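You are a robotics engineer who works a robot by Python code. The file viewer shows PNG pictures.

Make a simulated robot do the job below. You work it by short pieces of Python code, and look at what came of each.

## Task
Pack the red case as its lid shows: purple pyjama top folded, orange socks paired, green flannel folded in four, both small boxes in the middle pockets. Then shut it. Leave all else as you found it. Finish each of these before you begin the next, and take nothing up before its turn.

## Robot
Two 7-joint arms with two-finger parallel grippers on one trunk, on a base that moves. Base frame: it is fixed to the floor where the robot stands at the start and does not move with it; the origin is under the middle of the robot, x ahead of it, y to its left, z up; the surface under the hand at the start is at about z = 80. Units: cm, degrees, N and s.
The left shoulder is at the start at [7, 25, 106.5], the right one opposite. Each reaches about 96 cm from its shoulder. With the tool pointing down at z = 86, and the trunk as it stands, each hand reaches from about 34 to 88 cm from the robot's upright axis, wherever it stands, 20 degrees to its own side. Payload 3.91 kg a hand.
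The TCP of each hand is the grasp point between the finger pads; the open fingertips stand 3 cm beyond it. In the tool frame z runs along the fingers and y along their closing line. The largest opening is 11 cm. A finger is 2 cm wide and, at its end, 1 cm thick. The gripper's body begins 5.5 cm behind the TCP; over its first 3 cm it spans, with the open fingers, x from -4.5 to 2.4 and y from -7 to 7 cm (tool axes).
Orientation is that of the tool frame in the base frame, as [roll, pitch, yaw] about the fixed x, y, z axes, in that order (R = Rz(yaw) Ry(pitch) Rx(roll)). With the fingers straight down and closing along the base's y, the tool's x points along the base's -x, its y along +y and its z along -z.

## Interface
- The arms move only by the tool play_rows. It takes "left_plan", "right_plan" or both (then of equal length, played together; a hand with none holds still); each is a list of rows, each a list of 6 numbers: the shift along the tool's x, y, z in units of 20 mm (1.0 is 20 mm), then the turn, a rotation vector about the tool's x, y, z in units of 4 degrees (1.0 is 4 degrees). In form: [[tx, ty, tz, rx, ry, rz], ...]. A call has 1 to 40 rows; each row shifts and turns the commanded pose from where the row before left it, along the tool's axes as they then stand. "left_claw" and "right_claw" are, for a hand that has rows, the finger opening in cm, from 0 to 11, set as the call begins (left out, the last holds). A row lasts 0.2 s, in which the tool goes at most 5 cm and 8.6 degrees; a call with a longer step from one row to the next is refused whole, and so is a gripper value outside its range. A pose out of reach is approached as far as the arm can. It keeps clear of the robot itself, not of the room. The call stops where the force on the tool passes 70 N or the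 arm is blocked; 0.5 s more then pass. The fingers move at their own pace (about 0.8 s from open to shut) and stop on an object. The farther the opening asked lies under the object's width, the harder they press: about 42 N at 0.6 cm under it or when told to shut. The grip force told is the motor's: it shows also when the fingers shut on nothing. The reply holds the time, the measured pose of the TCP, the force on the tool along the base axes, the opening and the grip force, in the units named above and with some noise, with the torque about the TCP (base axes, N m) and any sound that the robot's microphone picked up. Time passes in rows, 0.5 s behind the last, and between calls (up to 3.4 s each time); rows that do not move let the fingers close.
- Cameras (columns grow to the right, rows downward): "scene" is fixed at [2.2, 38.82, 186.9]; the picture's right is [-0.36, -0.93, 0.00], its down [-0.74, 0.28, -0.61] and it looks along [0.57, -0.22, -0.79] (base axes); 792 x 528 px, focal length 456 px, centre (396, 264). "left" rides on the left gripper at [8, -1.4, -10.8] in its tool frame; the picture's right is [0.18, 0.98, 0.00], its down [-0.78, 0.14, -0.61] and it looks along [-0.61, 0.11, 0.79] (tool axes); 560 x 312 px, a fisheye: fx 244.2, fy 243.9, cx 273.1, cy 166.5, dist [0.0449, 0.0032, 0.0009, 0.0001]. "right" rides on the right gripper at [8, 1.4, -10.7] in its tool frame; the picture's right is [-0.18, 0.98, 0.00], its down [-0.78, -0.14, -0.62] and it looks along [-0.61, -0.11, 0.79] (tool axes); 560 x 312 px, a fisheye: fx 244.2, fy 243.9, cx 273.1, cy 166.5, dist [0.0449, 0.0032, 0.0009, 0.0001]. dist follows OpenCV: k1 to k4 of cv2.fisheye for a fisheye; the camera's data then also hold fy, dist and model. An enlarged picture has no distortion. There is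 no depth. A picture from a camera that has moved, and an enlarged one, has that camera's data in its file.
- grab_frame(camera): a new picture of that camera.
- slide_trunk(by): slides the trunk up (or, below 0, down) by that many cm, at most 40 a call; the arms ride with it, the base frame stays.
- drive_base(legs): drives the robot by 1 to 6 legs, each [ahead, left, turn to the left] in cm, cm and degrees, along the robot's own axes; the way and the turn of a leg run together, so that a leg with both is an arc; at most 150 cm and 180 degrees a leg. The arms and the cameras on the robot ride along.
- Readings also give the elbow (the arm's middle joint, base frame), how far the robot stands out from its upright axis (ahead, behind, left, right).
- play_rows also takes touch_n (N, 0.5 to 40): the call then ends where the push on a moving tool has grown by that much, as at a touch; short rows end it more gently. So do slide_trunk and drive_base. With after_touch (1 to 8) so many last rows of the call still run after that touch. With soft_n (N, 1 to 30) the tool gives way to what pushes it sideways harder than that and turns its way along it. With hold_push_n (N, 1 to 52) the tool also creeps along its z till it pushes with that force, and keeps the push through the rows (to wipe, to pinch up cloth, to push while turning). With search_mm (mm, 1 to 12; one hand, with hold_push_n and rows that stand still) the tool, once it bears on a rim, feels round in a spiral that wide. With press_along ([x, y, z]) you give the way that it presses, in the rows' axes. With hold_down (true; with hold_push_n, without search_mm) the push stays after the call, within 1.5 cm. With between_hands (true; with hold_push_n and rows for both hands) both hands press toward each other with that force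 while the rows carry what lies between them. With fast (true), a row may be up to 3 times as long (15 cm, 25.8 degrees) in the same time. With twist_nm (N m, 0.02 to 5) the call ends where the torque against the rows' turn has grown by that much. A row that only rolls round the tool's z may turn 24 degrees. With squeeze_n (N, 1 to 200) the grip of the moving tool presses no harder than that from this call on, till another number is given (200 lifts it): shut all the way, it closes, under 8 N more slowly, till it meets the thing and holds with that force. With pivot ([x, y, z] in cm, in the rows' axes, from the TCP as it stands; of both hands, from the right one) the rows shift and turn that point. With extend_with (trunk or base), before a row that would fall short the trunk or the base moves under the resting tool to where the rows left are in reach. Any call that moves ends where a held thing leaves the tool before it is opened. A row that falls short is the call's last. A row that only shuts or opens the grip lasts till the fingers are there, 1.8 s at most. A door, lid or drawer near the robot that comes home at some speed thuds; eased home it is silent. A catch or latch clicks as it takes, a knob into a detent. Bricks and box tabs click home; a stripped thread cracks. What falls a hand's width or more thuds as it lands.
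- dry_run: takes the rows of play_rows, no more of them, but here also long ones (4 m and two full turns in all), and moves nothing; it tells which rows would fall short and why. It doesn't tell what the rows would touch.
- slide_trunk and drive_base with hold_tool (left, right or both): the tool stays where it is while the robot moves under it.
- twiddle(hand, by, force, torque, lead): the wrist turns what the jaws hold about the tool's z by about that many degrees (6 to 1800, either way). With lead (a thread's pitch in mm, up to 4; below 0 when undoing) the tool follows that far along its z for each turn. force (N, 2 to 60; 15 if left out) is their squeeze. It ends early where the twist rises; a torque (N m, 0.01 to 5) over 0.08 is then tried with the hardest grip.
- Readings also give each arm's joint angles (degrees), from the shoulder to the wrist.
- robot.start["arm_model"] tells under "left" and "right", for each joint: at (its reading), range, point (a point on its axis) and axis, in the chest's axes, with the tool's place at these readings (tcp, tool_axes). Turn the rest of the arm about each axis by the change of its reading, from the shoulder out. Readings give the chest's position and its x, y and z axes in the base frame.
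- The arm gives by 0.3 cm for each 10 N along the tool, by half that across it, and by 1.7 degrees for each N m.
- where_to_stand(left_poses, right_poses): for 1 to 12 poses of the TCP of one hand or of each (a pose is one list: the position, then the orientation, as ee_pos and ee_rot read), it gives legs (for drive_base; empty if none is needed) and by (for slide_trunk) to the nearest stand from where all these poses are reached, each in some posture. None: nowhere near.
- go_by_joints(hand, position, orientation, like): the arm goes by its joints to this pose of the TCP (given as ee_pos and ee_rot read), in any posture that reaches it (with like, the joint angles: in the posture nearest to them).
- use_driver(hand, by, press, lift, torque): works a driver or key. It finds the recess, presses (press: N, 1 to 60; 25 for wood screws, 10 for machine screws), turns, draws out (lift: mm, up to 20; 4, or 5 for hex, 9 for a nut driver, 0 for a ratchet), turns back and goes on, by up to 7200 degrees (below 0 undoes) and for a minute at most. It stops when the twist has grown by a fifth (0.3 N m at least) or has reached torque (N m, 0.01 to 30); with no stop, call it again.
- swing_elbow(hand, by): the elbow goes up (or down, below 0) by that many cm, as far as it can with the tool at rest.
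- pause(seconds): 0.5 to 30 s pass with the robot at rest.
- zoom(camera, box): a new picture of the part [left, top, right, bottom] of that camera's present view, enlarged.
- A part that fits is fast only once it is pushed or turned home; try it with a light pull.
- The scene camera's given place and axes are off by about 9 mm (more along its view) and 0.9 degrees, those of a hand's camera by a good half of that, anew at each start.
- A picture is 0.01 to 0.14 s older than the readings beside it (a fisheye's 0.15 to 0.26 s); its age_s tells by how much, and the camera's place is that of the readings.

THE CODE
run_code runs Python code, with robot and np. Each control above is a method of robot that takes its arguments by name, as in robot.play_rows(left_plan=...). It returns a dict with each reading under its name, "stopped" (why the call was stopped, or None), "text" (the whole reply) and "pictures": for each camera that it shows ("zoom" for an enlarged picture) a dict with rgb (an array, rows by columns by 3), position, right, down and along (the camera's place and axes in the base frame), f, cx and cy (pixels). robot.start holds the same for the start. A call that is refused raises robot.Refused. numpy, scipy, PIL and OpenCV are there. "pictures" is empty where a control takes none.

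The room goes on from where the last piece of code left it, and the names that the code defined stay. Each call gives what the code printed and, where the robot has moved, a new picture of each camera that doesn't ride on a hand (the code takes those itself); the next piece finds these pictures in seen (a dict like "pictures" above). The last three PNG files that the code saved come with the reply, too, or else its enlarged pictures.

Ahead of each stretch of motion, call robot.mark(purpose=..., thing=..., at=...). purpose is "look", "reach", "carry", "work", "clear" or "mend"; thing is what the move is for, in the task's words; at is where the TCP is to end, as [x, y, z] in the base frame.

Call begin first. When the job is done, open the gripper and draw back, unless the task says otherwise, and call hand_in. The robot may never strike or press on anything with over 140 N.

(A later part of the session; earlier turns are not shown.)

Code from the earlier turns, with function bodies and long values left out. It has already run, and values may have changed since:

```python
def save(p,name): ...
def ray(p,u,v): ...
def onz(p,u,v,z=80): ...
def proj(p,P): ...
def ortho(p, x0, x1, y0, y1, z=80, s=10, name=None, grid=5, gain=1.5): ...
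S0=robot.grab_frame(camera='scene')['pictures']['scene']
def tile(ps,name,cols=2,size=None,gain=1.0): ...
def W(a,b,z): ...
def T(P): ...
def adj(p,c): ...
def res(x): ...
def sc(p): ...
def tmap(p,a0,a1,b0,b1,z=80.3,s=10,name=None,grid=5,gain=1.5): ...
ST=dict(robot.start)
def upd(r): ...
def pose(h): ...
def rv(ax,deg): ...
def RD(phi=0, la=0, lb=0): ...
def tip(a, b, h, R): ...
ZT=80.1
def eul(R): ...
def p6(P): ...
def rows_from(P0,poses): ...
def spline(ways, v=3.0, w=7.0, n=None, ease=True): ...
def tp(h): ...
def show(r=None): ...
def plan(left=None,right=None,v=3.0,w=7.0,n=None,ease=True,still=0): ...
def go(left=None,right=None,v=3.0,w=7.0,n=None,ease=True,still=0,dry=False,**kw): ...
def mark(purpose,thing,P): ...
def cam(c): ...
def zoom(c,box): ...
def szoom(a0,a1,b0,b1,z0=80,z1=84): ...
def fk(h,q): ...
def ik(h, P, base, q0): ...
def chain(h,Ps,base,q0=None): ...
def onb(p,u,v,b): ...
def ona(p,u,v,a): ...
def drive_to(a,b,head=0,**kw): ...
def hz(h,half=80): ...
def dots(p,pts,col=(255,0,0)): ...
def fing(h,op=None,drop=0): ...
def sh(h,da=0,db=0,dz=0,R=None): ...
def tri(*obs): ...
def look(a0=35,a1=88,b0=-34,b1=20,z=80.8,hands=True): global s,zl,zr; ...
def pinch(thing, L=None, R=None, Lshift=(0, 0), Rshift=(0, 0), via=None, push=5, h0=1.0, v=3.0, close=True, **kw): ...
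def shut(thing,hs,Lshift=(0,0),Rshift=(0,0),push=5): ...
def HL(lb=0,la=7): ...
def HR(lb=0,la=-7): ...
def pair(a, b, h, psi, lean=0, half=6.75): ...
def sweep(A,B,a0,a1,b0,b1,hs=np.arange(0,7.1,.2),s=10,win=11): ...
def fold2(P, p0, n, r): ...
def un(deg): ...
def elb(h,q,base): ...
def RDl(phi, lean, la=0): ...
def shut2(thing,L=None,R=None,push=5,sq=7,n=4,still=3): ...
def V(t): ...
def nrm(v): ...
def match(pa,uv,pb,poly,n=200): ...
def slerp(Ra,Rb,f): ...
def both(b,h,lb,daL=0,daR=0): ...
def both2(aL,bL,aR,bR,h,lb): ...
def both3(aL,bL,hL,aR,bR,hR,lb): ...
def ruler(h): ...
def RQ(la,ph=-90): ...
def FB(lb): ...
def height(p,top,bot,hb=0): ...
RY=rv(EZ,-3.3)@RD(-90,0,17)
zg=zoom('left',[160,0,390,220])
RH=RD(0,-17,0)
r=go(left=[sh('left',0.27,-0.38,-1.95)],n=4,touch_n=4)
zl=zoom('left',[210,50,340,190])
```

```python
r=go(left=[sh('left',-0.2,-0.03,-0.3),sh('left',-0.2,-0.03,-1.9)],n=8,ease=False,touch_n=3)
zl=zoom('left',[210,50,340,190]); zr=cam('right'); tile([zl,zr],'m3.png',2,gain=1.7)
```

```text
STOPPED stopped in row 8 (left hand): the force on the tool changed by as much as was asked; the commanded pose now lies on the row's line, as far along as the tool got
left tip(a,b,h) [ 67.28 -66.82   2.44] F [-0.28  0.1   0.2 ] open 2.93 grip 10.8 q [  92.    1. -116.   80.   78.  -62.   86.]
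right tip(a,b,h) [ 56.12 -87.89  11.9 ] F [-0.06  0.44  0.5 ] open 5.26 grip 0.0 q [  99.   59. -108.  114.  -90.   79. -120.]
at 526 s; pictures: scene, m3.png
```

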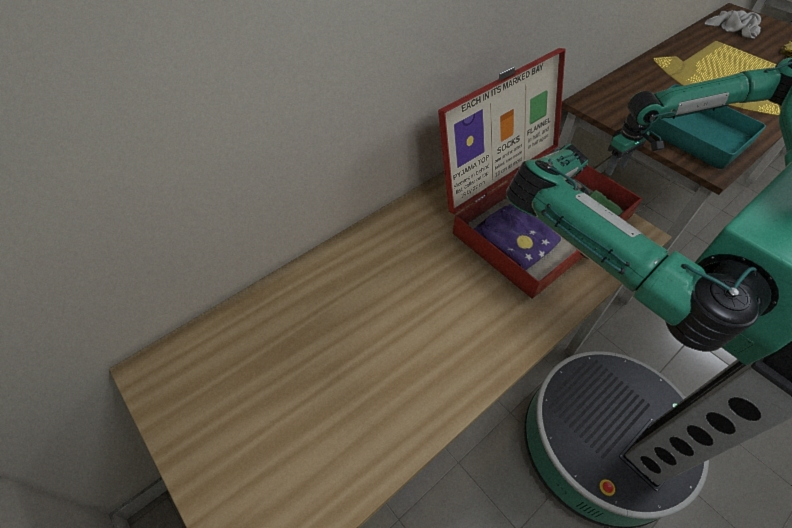

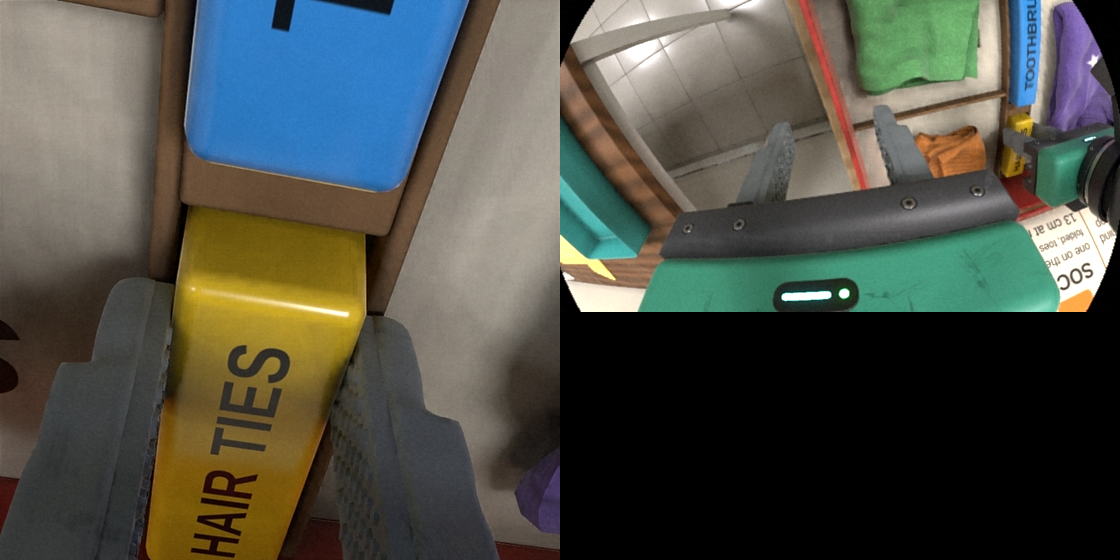

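```python
mark('clear','hair-ties box',tip(48,-2,16,RD(-10)))
r=upd(robot.play_rows(left_plan=[[0.]*6]*2,left_claw=5.0,squeeze_n=200))
w0=[tip(66.3,-66.7,7,RH),tip(61,-62,15,RD(0,-12,0))]
w1=[tip(55,-35,17,RD(-5,-5,0)),tip(48,-4,17,RD(-10))]
t=robot.dry_run(**plan(left=w0+w1,v=3.6))['text']; print(t[:400])
if 'every row' in t:
    r=go(left=w0,v=3)
    pl1=cam('left'); zl=zoom('left',[120,0,430,200])
    r=go(left=w1,v=4)
    sp=szoom(43,77,-88,-38,80,88); sl=szoom(82,88,-72,-54,114,121)
    tile([sp,sl],'m3.png',2,gain=1.6); tile([zl],'m2.png',1,gain=1.6)
    tmap(sp,42,78,-90,-36,82,22,'m1.png',2,1.7)
```

```text
every row is in reach
left tip(a,b,h) [ 61.1  -61.91  15.05] F [-0.57 -0.12 -0.4 ] open 5.04 grip 0.1 q [ 104.   12. -109.   98.   89.  -71.   86.]
right tip(a,b,h) [ 56.11 -87.91  11.9 ] F [0.35 0.41 0.5 ] open 5.26 grip 0.0 q [  99.   59. -108.  114.  -90.   79. -120.]
left tip(a,b,h) [48.14 -3.97 16.87] F [-0.32  0.   -0.2 ] open 5.04 grip 0.0 q [ 114.   90. -113.  111.   90.  -91.   10.]
right tip(a,b,h) [ 56.12 -87.75  11.97] F [0.06 0.19 0.4 ] open 5.26 grip 0.1 q [  99.   59. -108.  114.  -90.   79. -120.]
at 533 s; pictures: scene, m3.png, m2.png, m1.png
```

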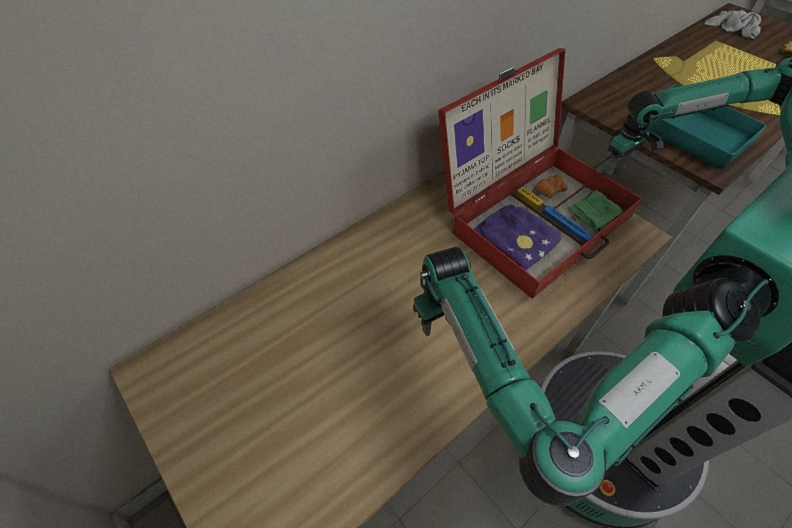

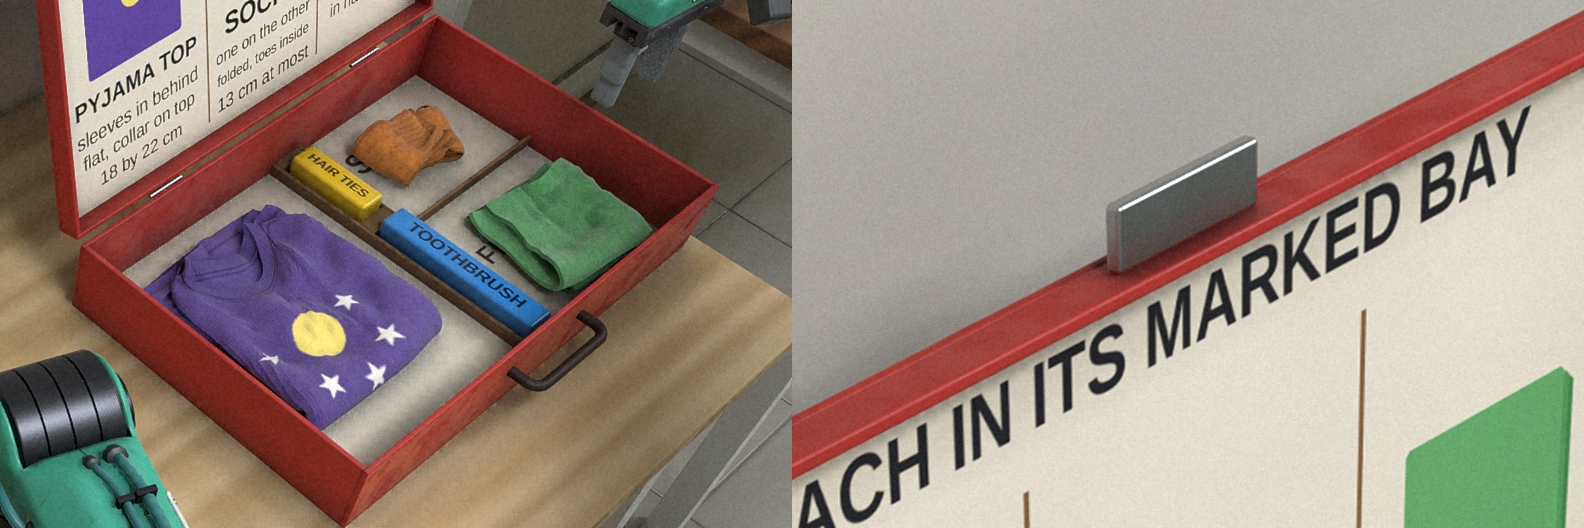

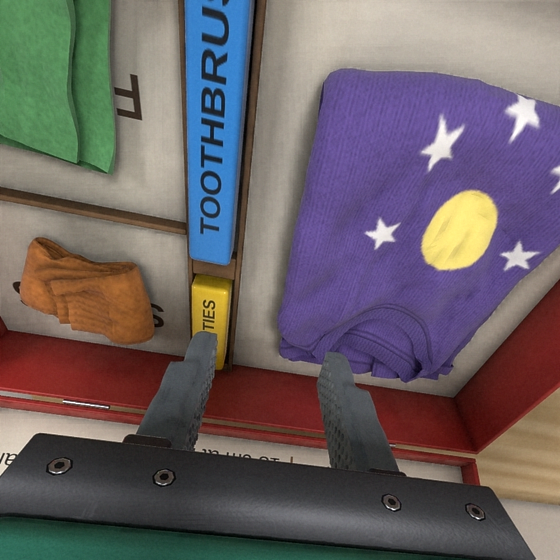

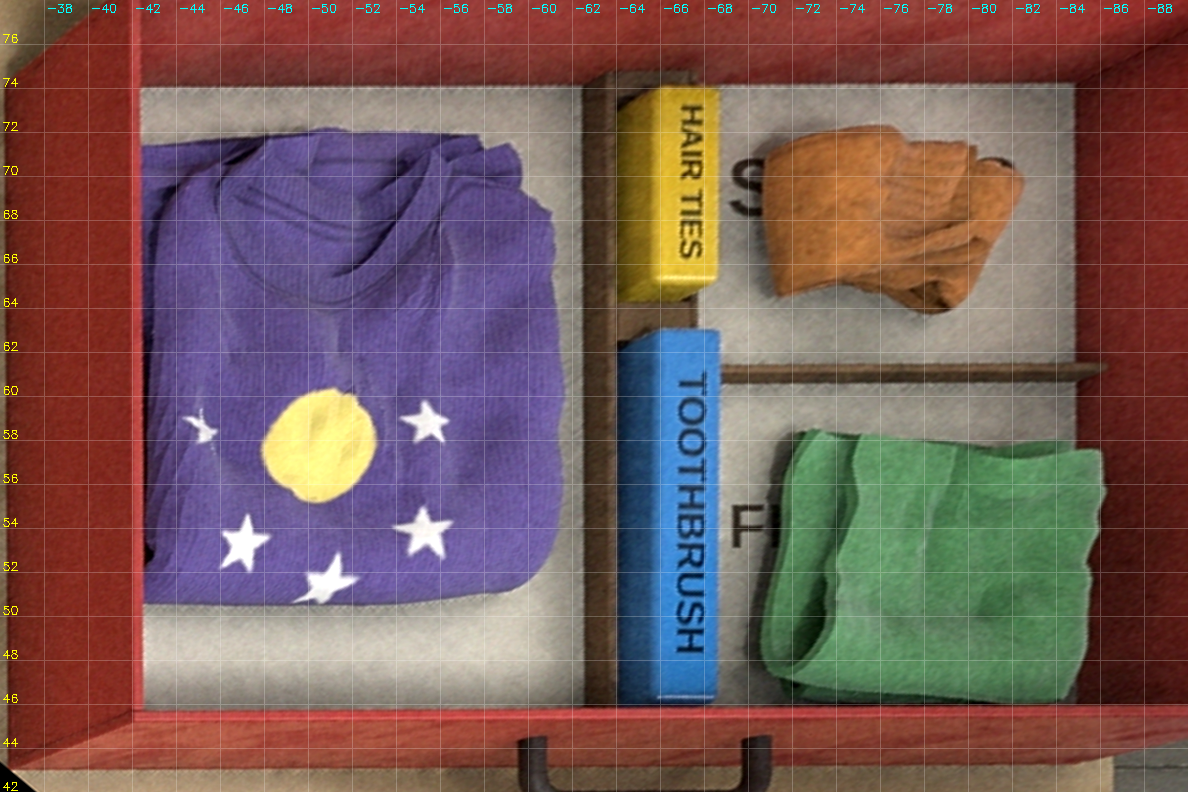

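```python
c=onb(sl,1187-792,205,-62.7); print('tab centre (scene, on b=-62.7)',T(c)-[0,0,ZT])
RL=RD(0,-18,0)
w1=[tip(59,-82,26,RD(-4,-6,0)),tip(69,-68,44,RD(0,-16,0)),tip(79,-63,46.5,RL)]
t=robot.dry_run(**plan(right=w1+[tip(85.5,-62.7,43,RL),tip(85.7,-62.7,39,RL)],v=3.4))['text']; print(t[:500])
B3=(4.2,-58.3,0,118.2)
def arc(al,r=33.8,c=(76,7.6)): return (c[0]-r*np.cos(np.radians(al)),c[1]+r*np.sin(np.radians(al)))
chain('right',w1+[tip(arc(al)[0],-62.7,arc(al)[1],RL) for al in(106,90,60,30,2)],B3);
```

```text
tab centre (scene, on b=-62.7) [ 85.26 -62.7   39.22]
every row is in reach
right [ 58.69 -82.   109.08] [ 110.   50. -101.  111.  -81.   87. -116.] err 0.00
right [ 68.17 -68.   126.98] [ 120.   25.  -94.   82.  -78.   94. -122.] err 0.00
right [ 78.07 -63.   129.45] [ 118.    8.  -95.   52.  -80.   93. -136.] err 0.00
right [ 84.39 -62.7  123.04] [ 111.    2.  -97.   37.  -82.   88. -145.] err 0.00
right [ 75.07 -62.7  124.35] [ 116.   14.  -96.   67.  -81.   89. -127.] err 0.00
right [ 58.17 -62.7  119.82] [ 120.   25.  -95.  105.  -80.   87. -101.] err 0.00
right [ 45.8  -62.7  107.45] [114.  25. -99. 130. -90.  81. -76.] err 0.00
right [ 41.29 -62.7   91.73] [  97.   19. -113.  135. -116.   79.  -60.] err 0.00
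at 533 s; pictures: scene
```

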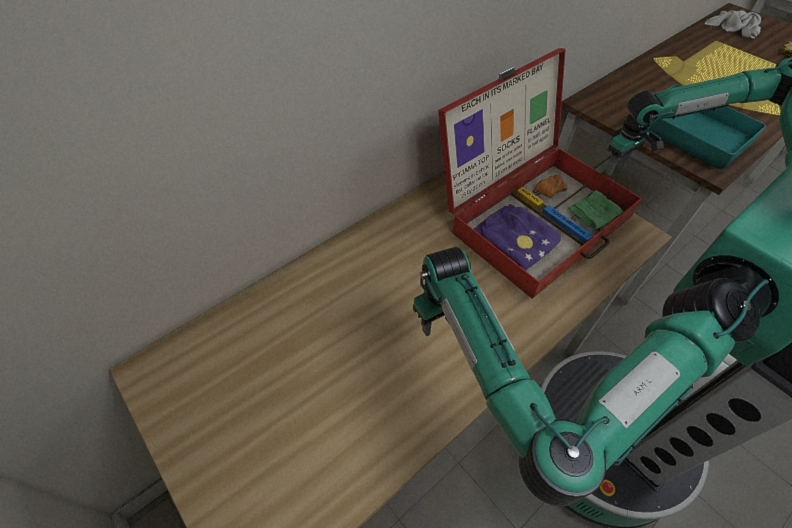

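```python
w1=[tip(59,-82,26,RD(-4,-6,0)),tip(69,-68,42,RD(0,-16,0)),tip(81.5,-62.7,44.5,RL)]
mark('reach','lid of the red case',tip(85.5,-62.7,38.5,RL))
r=go(right=w1,v=3.4,right_claw=8.0,still=1)
pr=cam('right'); zr=hz('right',75); sl=szoom(82,88,-70,-56,114,124)
tile([pr,zr,sl],'m3.png',2,gain=1.5)
```

```text
left tip(a,b,h) [48.1  -4.   16.92] F [-0.35  0.22 -0.2 ] open 5.04 grip 0.0 q [ 114.   91. -113.  111.   90.  -91.   10.]
right tip(a,b,h) [ 81.5  -62.7   44.51] F [0.06 0.51 0.2 ] open 7.94 grip 0.1 q [ 115.    7.  -94.   49.  -83.   92. -138.]
at 538 s; pictures: scene, m3.png
```

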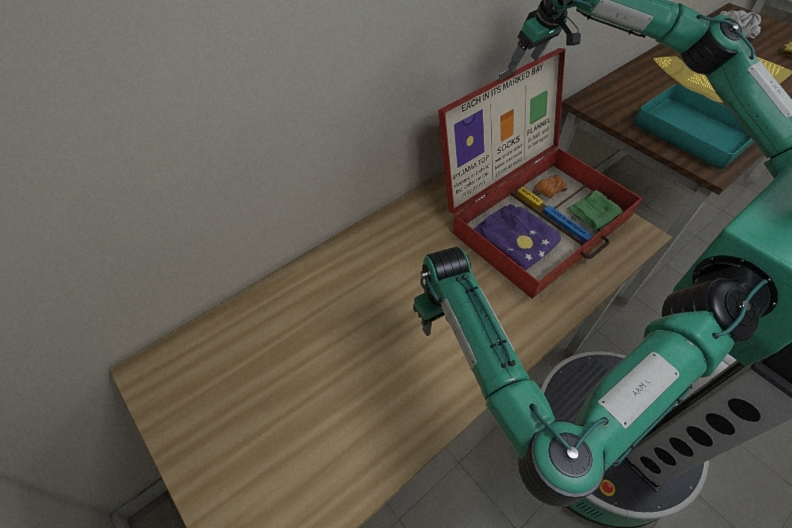

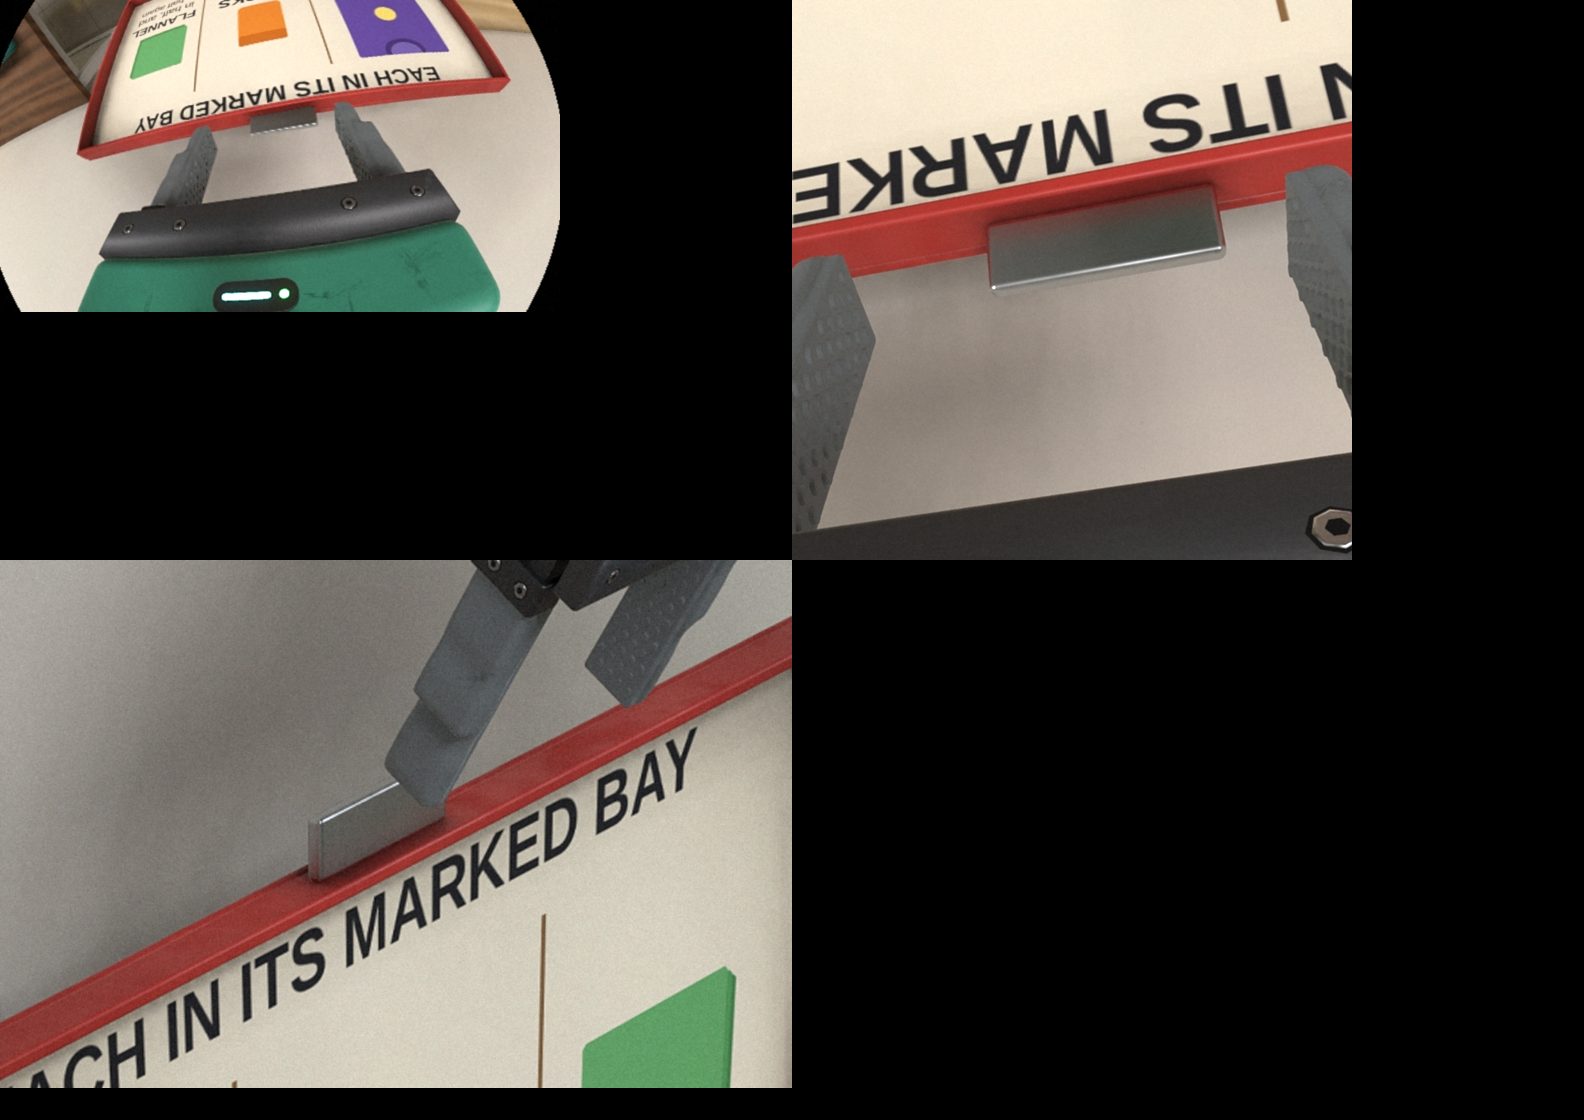

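```python
tp_=tri((zr,431,249),(sl,320,262)); bp=tri((zr,421,186),(sl,321,321)); bm=tri((zr,197,227),(sl,444,258))
print('top+',tp_,'base+',bp,'base-',bm)
print('rim corner +b',tri((pr,509,80),(sc(S0),439,110)),' -b',tri((pr,78,154),(sc(S0),561,49)))
print('pin right', tri((sp,351,66),(zl,110,407)), tri((sp,380,49),(zl,62,402)))
# fingertip check: inner face tip corners of the -b finger
print('finger -b corners', tri((zr,83,340),(sl,585,105)), tri((zr,50,256),(sl,630,148)))
p,R=pose('right'); print([np.round(T(p+R@np.array([x,-3.97,3]))-[0,0,ZT],2) for x in(-1,1)])
print('left pin on h=7.6',T(onz(sp,152,196,ZT+7.6)),T(onz(sp,182,177,ZT+7.6)),T(onz(sp,351,66,ZT+7.6)),T(onz(sp,380,49,ZT+7.6)))
print('front top corners',T(onz(sp,365,474,ZT+7.6)),T(onz(sp,718,186,ZT+7.6)),'h',height(sp,(365,474),(345,526)))
```

```text
top+ [ 85.12 -59.32  40.48   0.08] base+ [ 84.63 -59.29  38.76   0.07] base- [ 84.8  -65.18  38.64   0.11]
rim corner +b [ 84.27 -36.62  38.76   0.63]  -b [ 90.7  -96.94  32.53   0.47]
pin right [ 75.96 -74.77   7.69   0.33] [ 75.55 -78.57   8.12   0.4 ]
finger -b corners [ 82.18 -66.9   44.12   0.11] [ 80.29 -66.9   43.54   0.12]
[array([ 82.44, -66.67,  44.81]), array([ 80.54, -66.67,  44.19])]
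left pin on h=7.6 [ 75.6  -46.81  87.7 ] [ 75.57 -50.65  87.7 ] [ 75.74 -74.41  87.7 ] [ 75.58 -78.57  87.7 ]
front top corners [ 43.66 -37.62  87.7 ] [ 43.88 -87.16  87.7 ] h (np.float64(5.98), np.float64(10.435456477428335))
at 538 s; pictures: none, as the robot has not moved
```

```python
zt_=np.array([np.sin(np.radians(18)),-np.cos(np.radians(18))])
def lidtip(al,dr=0,b=-62.05):
    r_=33.42+0.72*np.sin(np.radians(al))/0.958+dr
    P=np.array([75.8-r_*np.cos(np.radians(al)),7.95+r_*np.sin(np.radians(al))])+0.8*zt_
    return tip(P[0],b,P[1],RL)
g=lidtip(106.7); print(T(g[0]+3*RL[:,2])-[0,0,ZT])
r=go(right=[tip(84.3,-62.1,43.4,RL),tip(85.3,-62.05,41.5,RL)],v=2)
r=go(right=[g],n=4,touch_n=3)
zr=hz('right',75); sl=szoom(82,88,-68,-56,116,123)
tile([zr,sl],'m3.png',2,gain=1.5)
```

```text
[ 85.86 -62.05  39.89]
left tip(a,b,h) [48.12 -3.99 16.91] F [-0.41  0.03 -0.3 ] open 5.04 grip 0.1 q [ 114.   91. -113.  111.   90.  -91.   10.]
right tip(a,b,h) [ 85.24 -62.04  41.53] F [0.19 0.25 0.  ] open 7.94 grip 0.0 q [ 112.    2.  -95.   38.  -84.   90. -144.]
left tip(a,b,h) [48.13 -3.99 16.9 ] F [-0.47  0.16 -0.3 ] open 5.04 grip 0.1 q [ 114.   91. -113.  111.   90.  -91.   10.]
right tip(a,b,h) [ 85.87 -62.1   39.9 ] F [0.13 0.38 0.5 ] open 7.94 grip 0.0 q [ 110.    2.  -95.   37.  -84.   88. -144.]
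at 541 s; pictures: scene, m3.png
```

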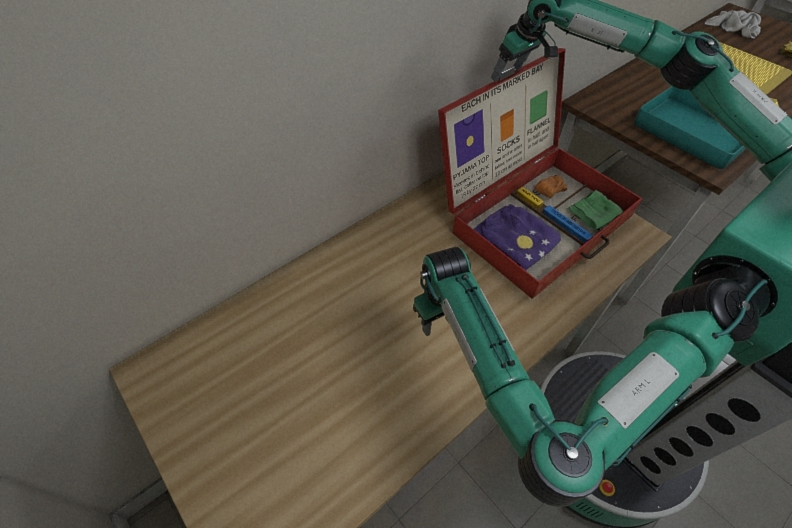

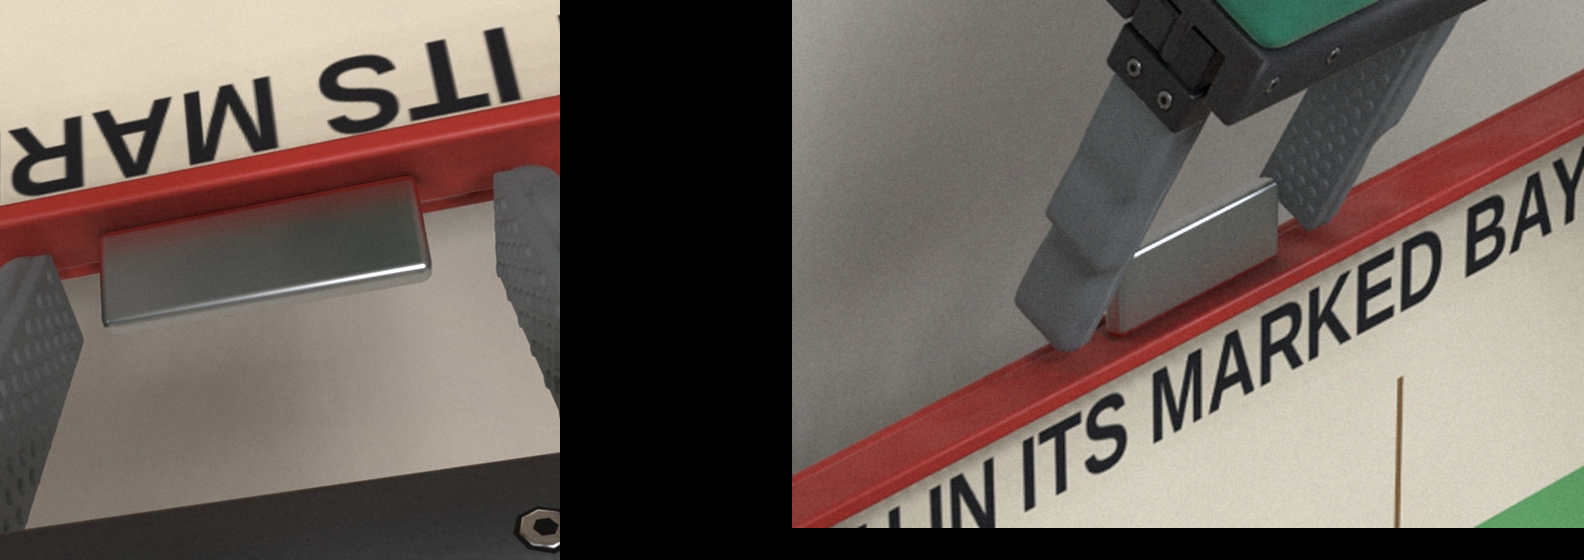

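```python
mark('work','lid of the red case',lidtip(2))
r=go(right=[sh('right',0,-0.12,0)],n=2,still=3,right_claw=0,squeeze_n=22)
bL=tp('right')[1]
def rad(al):
    F=T(ST['right_wrist_force']); u=np.array([-np.cos(np.radians(al)),np.sin(np.radians(al))]); t_=np.array([-np.sin(np.radians(al)),-np.cos(np.radians(al))])
    print('alpha',al,'radial out %.1f, closing dir %.1f, b %.1f'%(F[[0,2]]@u,F[[0,2]]@t_,F[1]),'open',ST['right_opening'])
z0=hz('right',75)
if 5.3<ST['right_opening']<6.4:
    r=go(right=[lidtip(al,0,bL) for al in(100,94,88,82)],v=1.6); rad(82)
    zr=hz('right',75); sl=szoom(68,76,-68,-56,117,124)
    tile([z0,zr,sl],'m3.png',2,gain=1.5)
```

```text
left tip(a,b,h) [48.11 -4.   16.91] F [-0.51  0.06 -0.2 ] open 5.04 grip 0.0 q [ 114.   91. -113.  111.   90.  -91.   10.]
right tip(a,b,h) [ 85.85 -62.33  39.95] F [ 0.12 -2.15  0.2 ] open 5.96 grip 19.9 q [ 110.    2.  -95.   37.  -84.   89. -145.]
left tip(a,b,h) [48.12 -4.05 16.94] F [-0.7   0.13 -0.1 ] open 5.04 grip 0.1 q [ 114.   91. -113.  111.   90.  -91.   10.]
right tip(a,b,h) [ 71.23 -62.43  41.04] F [ 0.23 -6.51  4.2 ] open 5.98 grip 20.4 q [ 117.   19.  -94.   80.  -82.   90. -118.]
alpha 82 radial out 4.1, closing dir -0.8, b -6.5 open 5.98
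at 546 s; pictures: scene, m3.png
```

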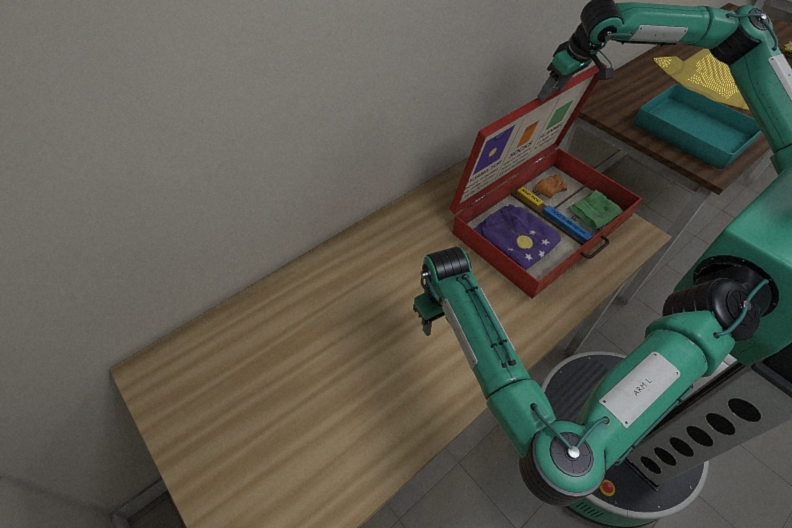

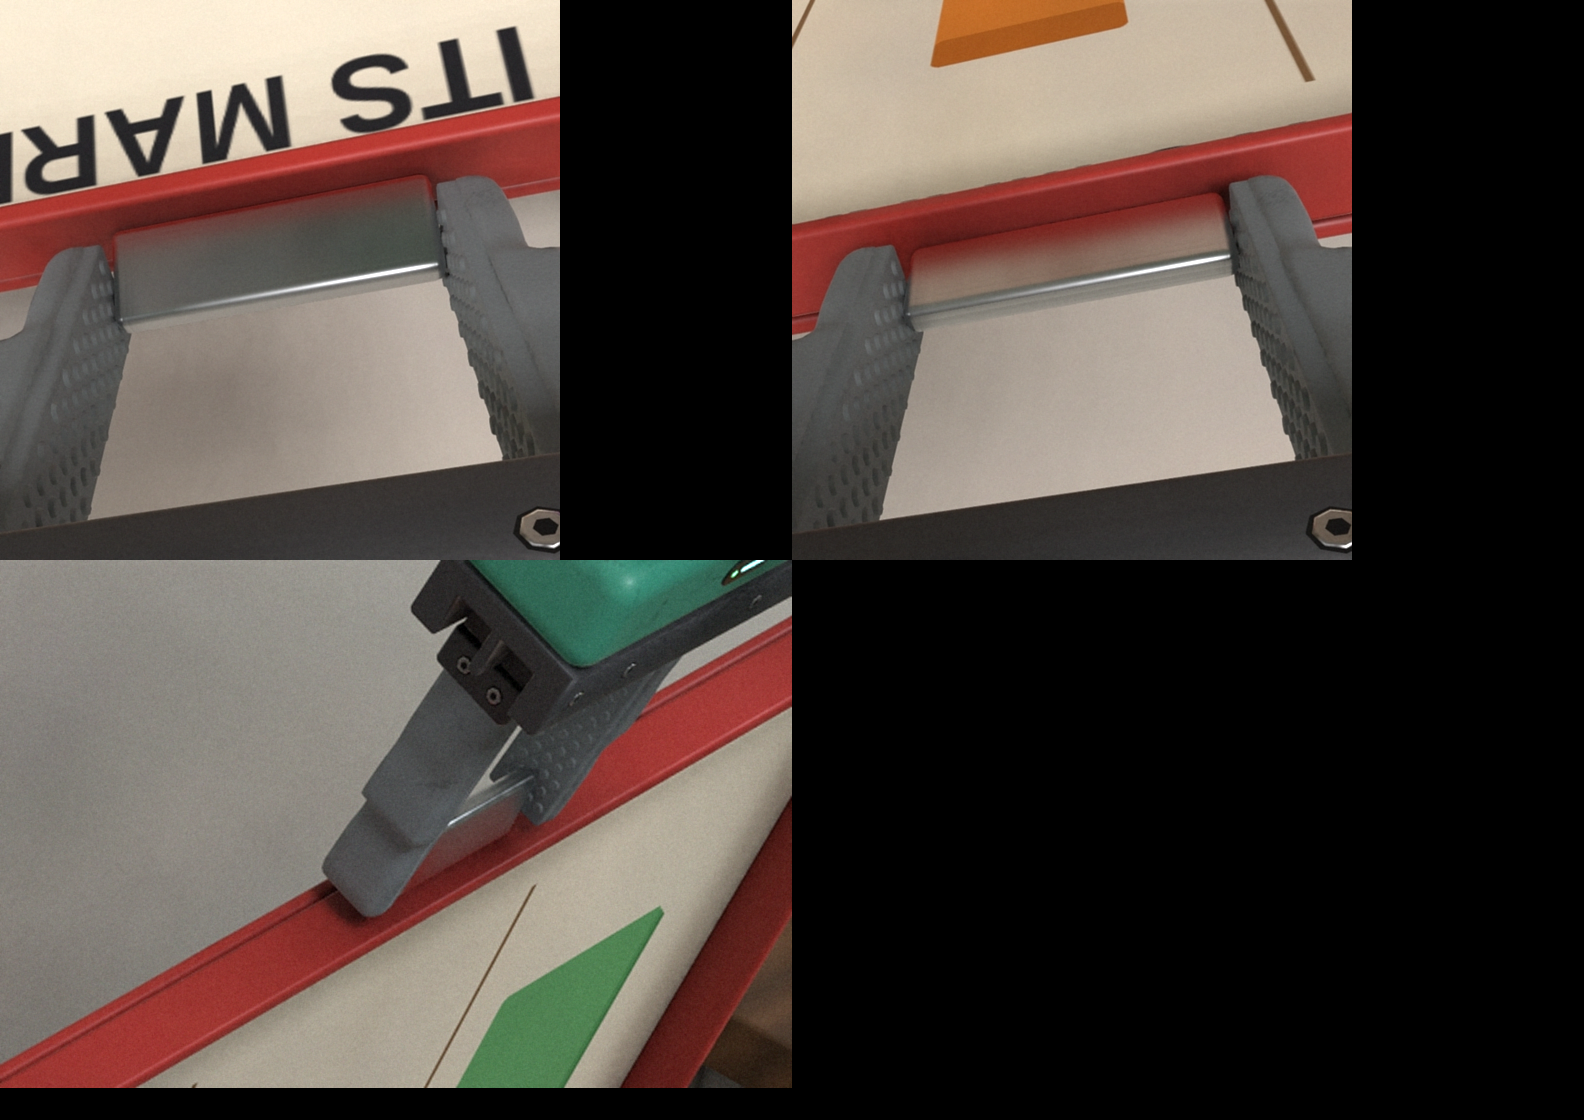

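```python
def seg(als,v=2.2,**kw):
    global DR
    al0=ST_al[0]
    F=T(ST['right_wrist_force'])-np.array([0.1,0.4,0.3]); u=np.array([-np.cos(np.radians(al0)),np.sin(np.radians(al0))])
    # present radial offset of the measured tip from the nominal arc, plus relief of the load
    nom=lidtip(al0); nomt=T(nom[0]+3*RL[:,2])-[0,0,ZT]; now=tp('right')
    dr=(now-nomt)[[0,2]]@u+np.clip(0.02*(F[[0,2]]@u),-.25,.25); b=now[1]+np.clip(0.02*F[1],-.25,.25)
    r=go(right=[lidtip(al,dr,b) for al in als],v=v,**kw); ST_al[0]=als[-1]; print('dr %.2f'%dr); rad(als[-1]); return r
ST_al=[82]
r=seg([76,70,64,58,52]); z0=hz('right',75)
F=T(ST['right_wrist_force'])
if not r.get('stopped') and np.linalg.norm(F)<14 and ST['right_opening']>5.7:
    r=seg([46,40,34,28,22])
zr=hz('right',75); sl=szoom(40,52,-72,-52,88,104)
tile([z0,zr,sl],'m3.png',2,gain=1.5)
```

```text
left tip(a,b,h) [48.17 -4.03 16.9 ] F [-0.51  0.06 -0.3 ] open 5.04 grip 0.0 q [ 114.   91. -113.  111.   90.  -91.   10.]
right tip(a,b,h) [ 55.02 -62.59  33.83] F [ 1.96 -1.71 -2.9 ] open 5.98 grip 20.2 q [118.  27. -95. 114. -82.  86. -94.]
dr 0.10
alpha 52 radial out -3.5, closing dir 0.2, b -1.7 open 5.98
left tip(a,b,h) [48.16 -4.02 16.88] F [-0.44 -0.06 -0.2 ] open 5.04 grip 0.1 q [ 114.   90. -113.  111.   90.  -91.   10.]
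right tip(a,b,h) [ 44.96 -62.6   19.92] F [ 2.81 -0.1  -1.7 ] open 5.98 grip 19.9 q [ 110.   24. -104.  134.  -98.   79.  -69.]
dr -0.14
alpha 22 radial out -3.2, closing dir 0.5, b -0.1 open 5.98
at 551 s; pictures: scene, m3.png
```

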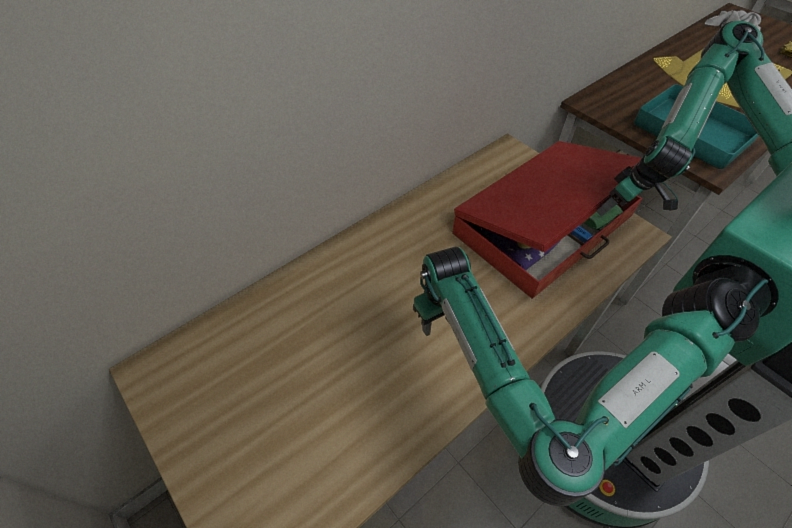

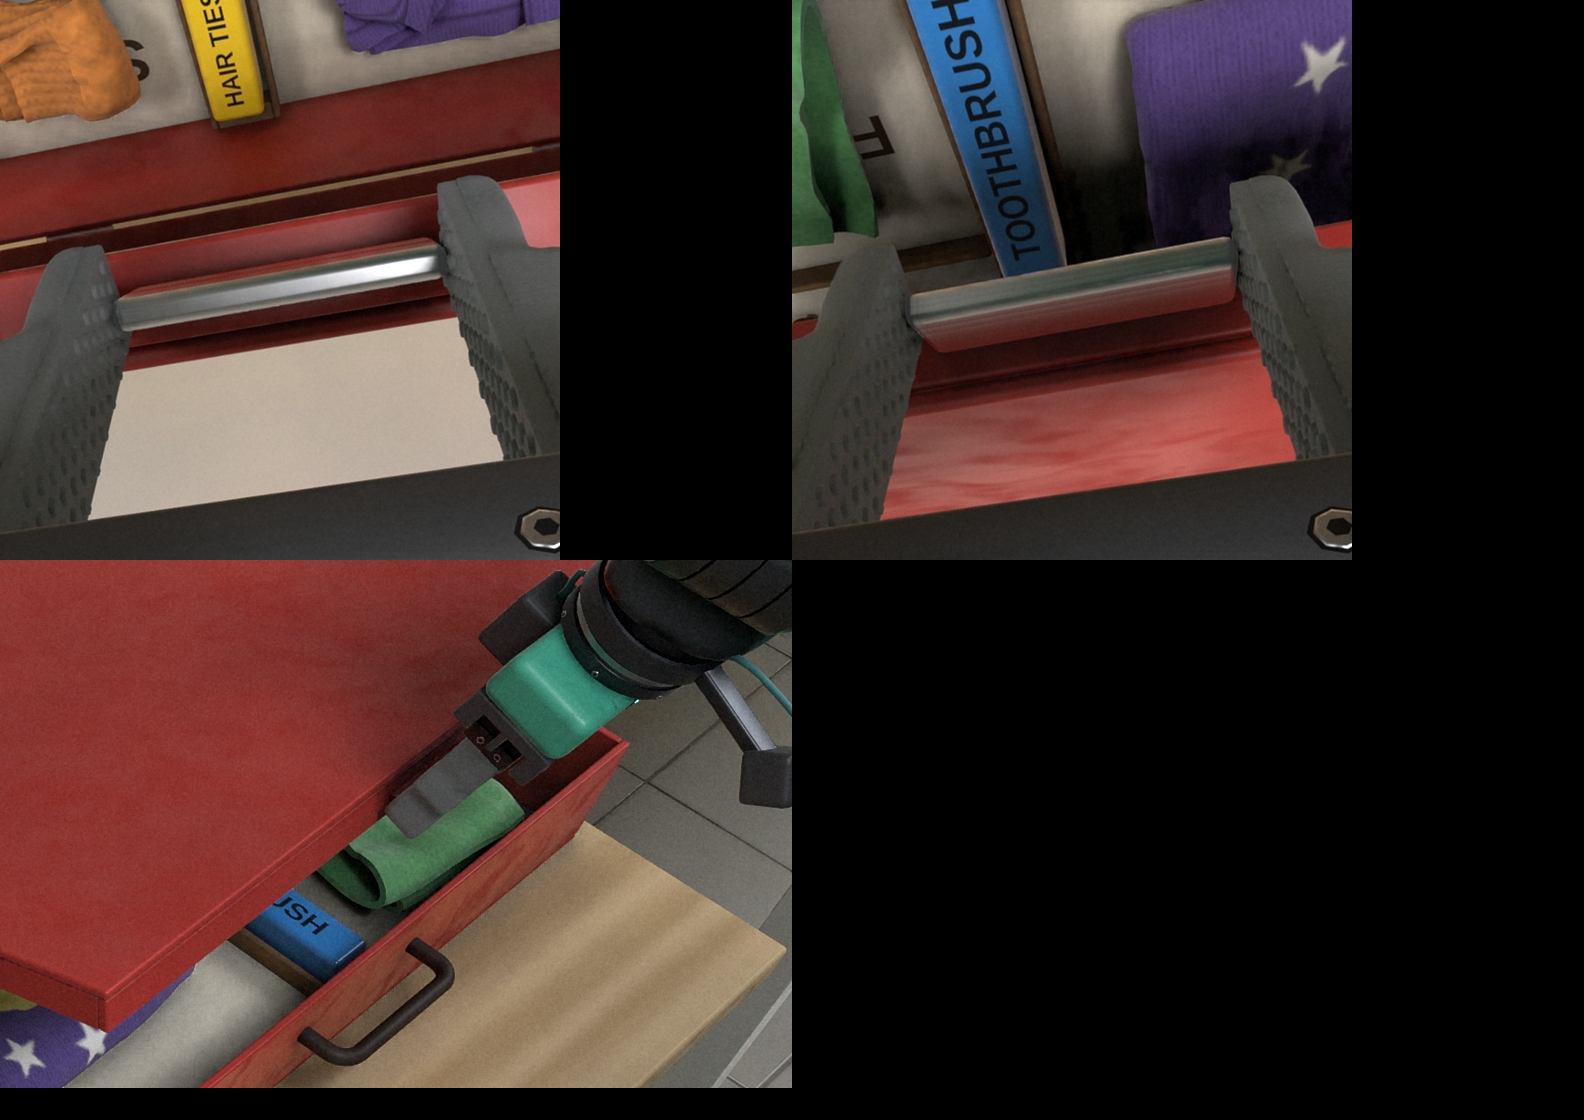

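```python
r=seg([17,12,6],v=1.8)
r=seg([4,2,0.3],v=0.5,touch_n=10,ease=False)
print([l for l in r['text'].split('\n') if 'sound' in l.lower() or 'mic' in l.lower()], r['text'][-300:])
zr=hz('right',110); sl=szoom(40,50,-88,-37,80,92)
tile([zr,sl],'m3.png',2,gain=1.5)
```

```text
left tip(a,b,h) [48.15 -3.98 16.87] F [-0.63  0.   -0.3 ] open 5.04 grip 0.1 q [ 114.   90. -113.  111.   90.  -91.   10.]
right tip(a,b,h) [ 42.82 -62.59  10.72] F [ 0.51  2.78 -0.8 ] open 5.98 grip 20.0 q [ 101.   20. -113.  136. -114.   77.  -60.]
dr -0.17
alpha 6 radial out -0.6, closing dir 0.7, b 2.8 open 5.98
STOPPED stopped in row 8 (right hand): the force on the tool changed by as much as was asked; the commanded pose now lies on the row's line, as far along as the tool got
left tip(a,b,h) [48.15 -3.98 16.86] F [-0.54 -0.03 -0.2 ] open 5.04 grip 0.1 q [ 114.   90. -113.  111.   90.  -91.   10.]
right tip(a,b,h) [ 42.65 -62.61   8.55] F [ 2.19  2.74 -0.3 ] open 5.98 grip 20.0 q [  99.   19. -115.  135. -116.   78.  -59.]
dr -0.09
alpha 0.3 radial out -2.2, closing dir 0.3, b 2.7 open 5.98
[] 72.0, 44.0]
chest position: [22.55, -53.55, 118.4]
chest axes: [[0.947, 0.3212, -0.0031], [-0.3212, 0.947, -0.002], [0.0023, 0.0029, 1.0]]
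stopped in row 8 (right hand): the force on the tool changed by as much as was asked; the commanded pose now lies on the row's line, as far along as the tool got
at 555 s; pictures: scene, m3.png
```

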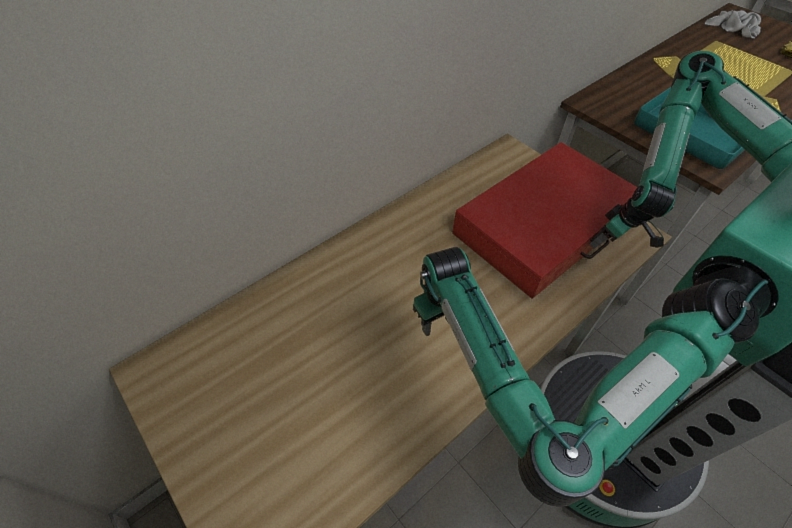

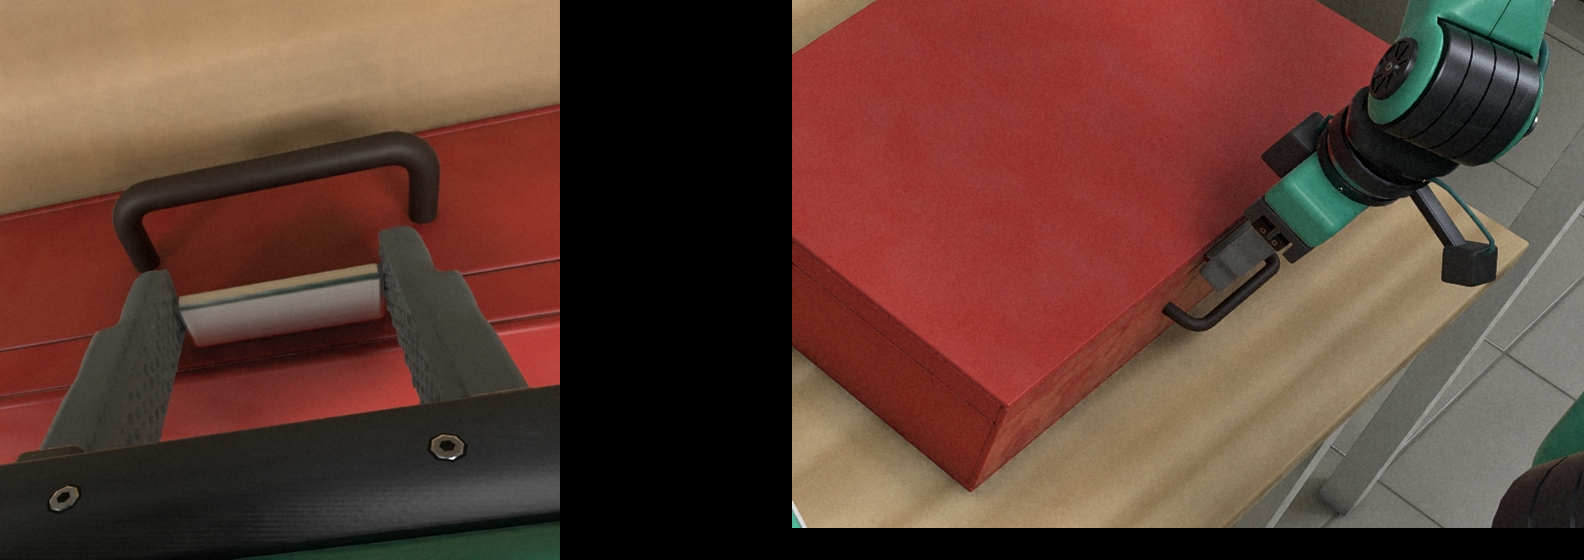

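```python
print(r['text'])
z1=zoom('right',[340,90,420,150]); z2=zoom('right',[130,120,210,180]); s1=szoom(42,50,-44,-36,84,91)
tile([z1,z2,s1],'m3.png',2,gain=2.0)
```

```text
clock: 555.0
left_ee_pos: [46.91, 11.6, 99.96]
left_ee_rot: [-179.8, -0.1, -171.5]
left_wrist_force: [-0.5, -0.2, -0.2]
left_torque: [0.03, -0.08, -0.01]
left_opening: 5.04
left_grasp_force: 0.1
left_joint angles: [114.3, 90.5, -112.9, 111.0, 90.3, -91.3, 10.3]
left_elbow: [9.61, 10.49, 118.4]
right_ee_pos: [59.52, -45.99, 91.51]
right_ee_rot: [-179.2, 17.7, -161.0]
right_wrist_force: [1.2, 3.3, -0.3]
right_torque: [-0.16, 0.03, 0.26]
right_opening: 5.98
right_grasp_force: 20.0
right_joint angles: [99.1, 18.7, -115.0, 135.0, -115.8, 77.5, -59.1]
right_elbow: [76.6, -73.6, 123.72]
right joints allow a turn about the tool's z of: [250.0, -140.0]
trunk travel left (down, up): [-62.0, 32.0]
robot x, y, heading: [22.58, -53.92, 18.5]
stands out: [52.0, 29.0, 72.0, 44.0]
chest position: [22.55, -53.55, 118.4]
chest axes: [[0.947, 0.3212, -0.0031], [-0.3212, 0.947, -0.002], [0.0023, 0.0029, 1.0]]
stopped in row 8 (right hand): the force on the tool changed by as much as was asked; the commanded pose now lies on the row's line, as far along as the tool got
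at 555 s; pictures: m3.png
```

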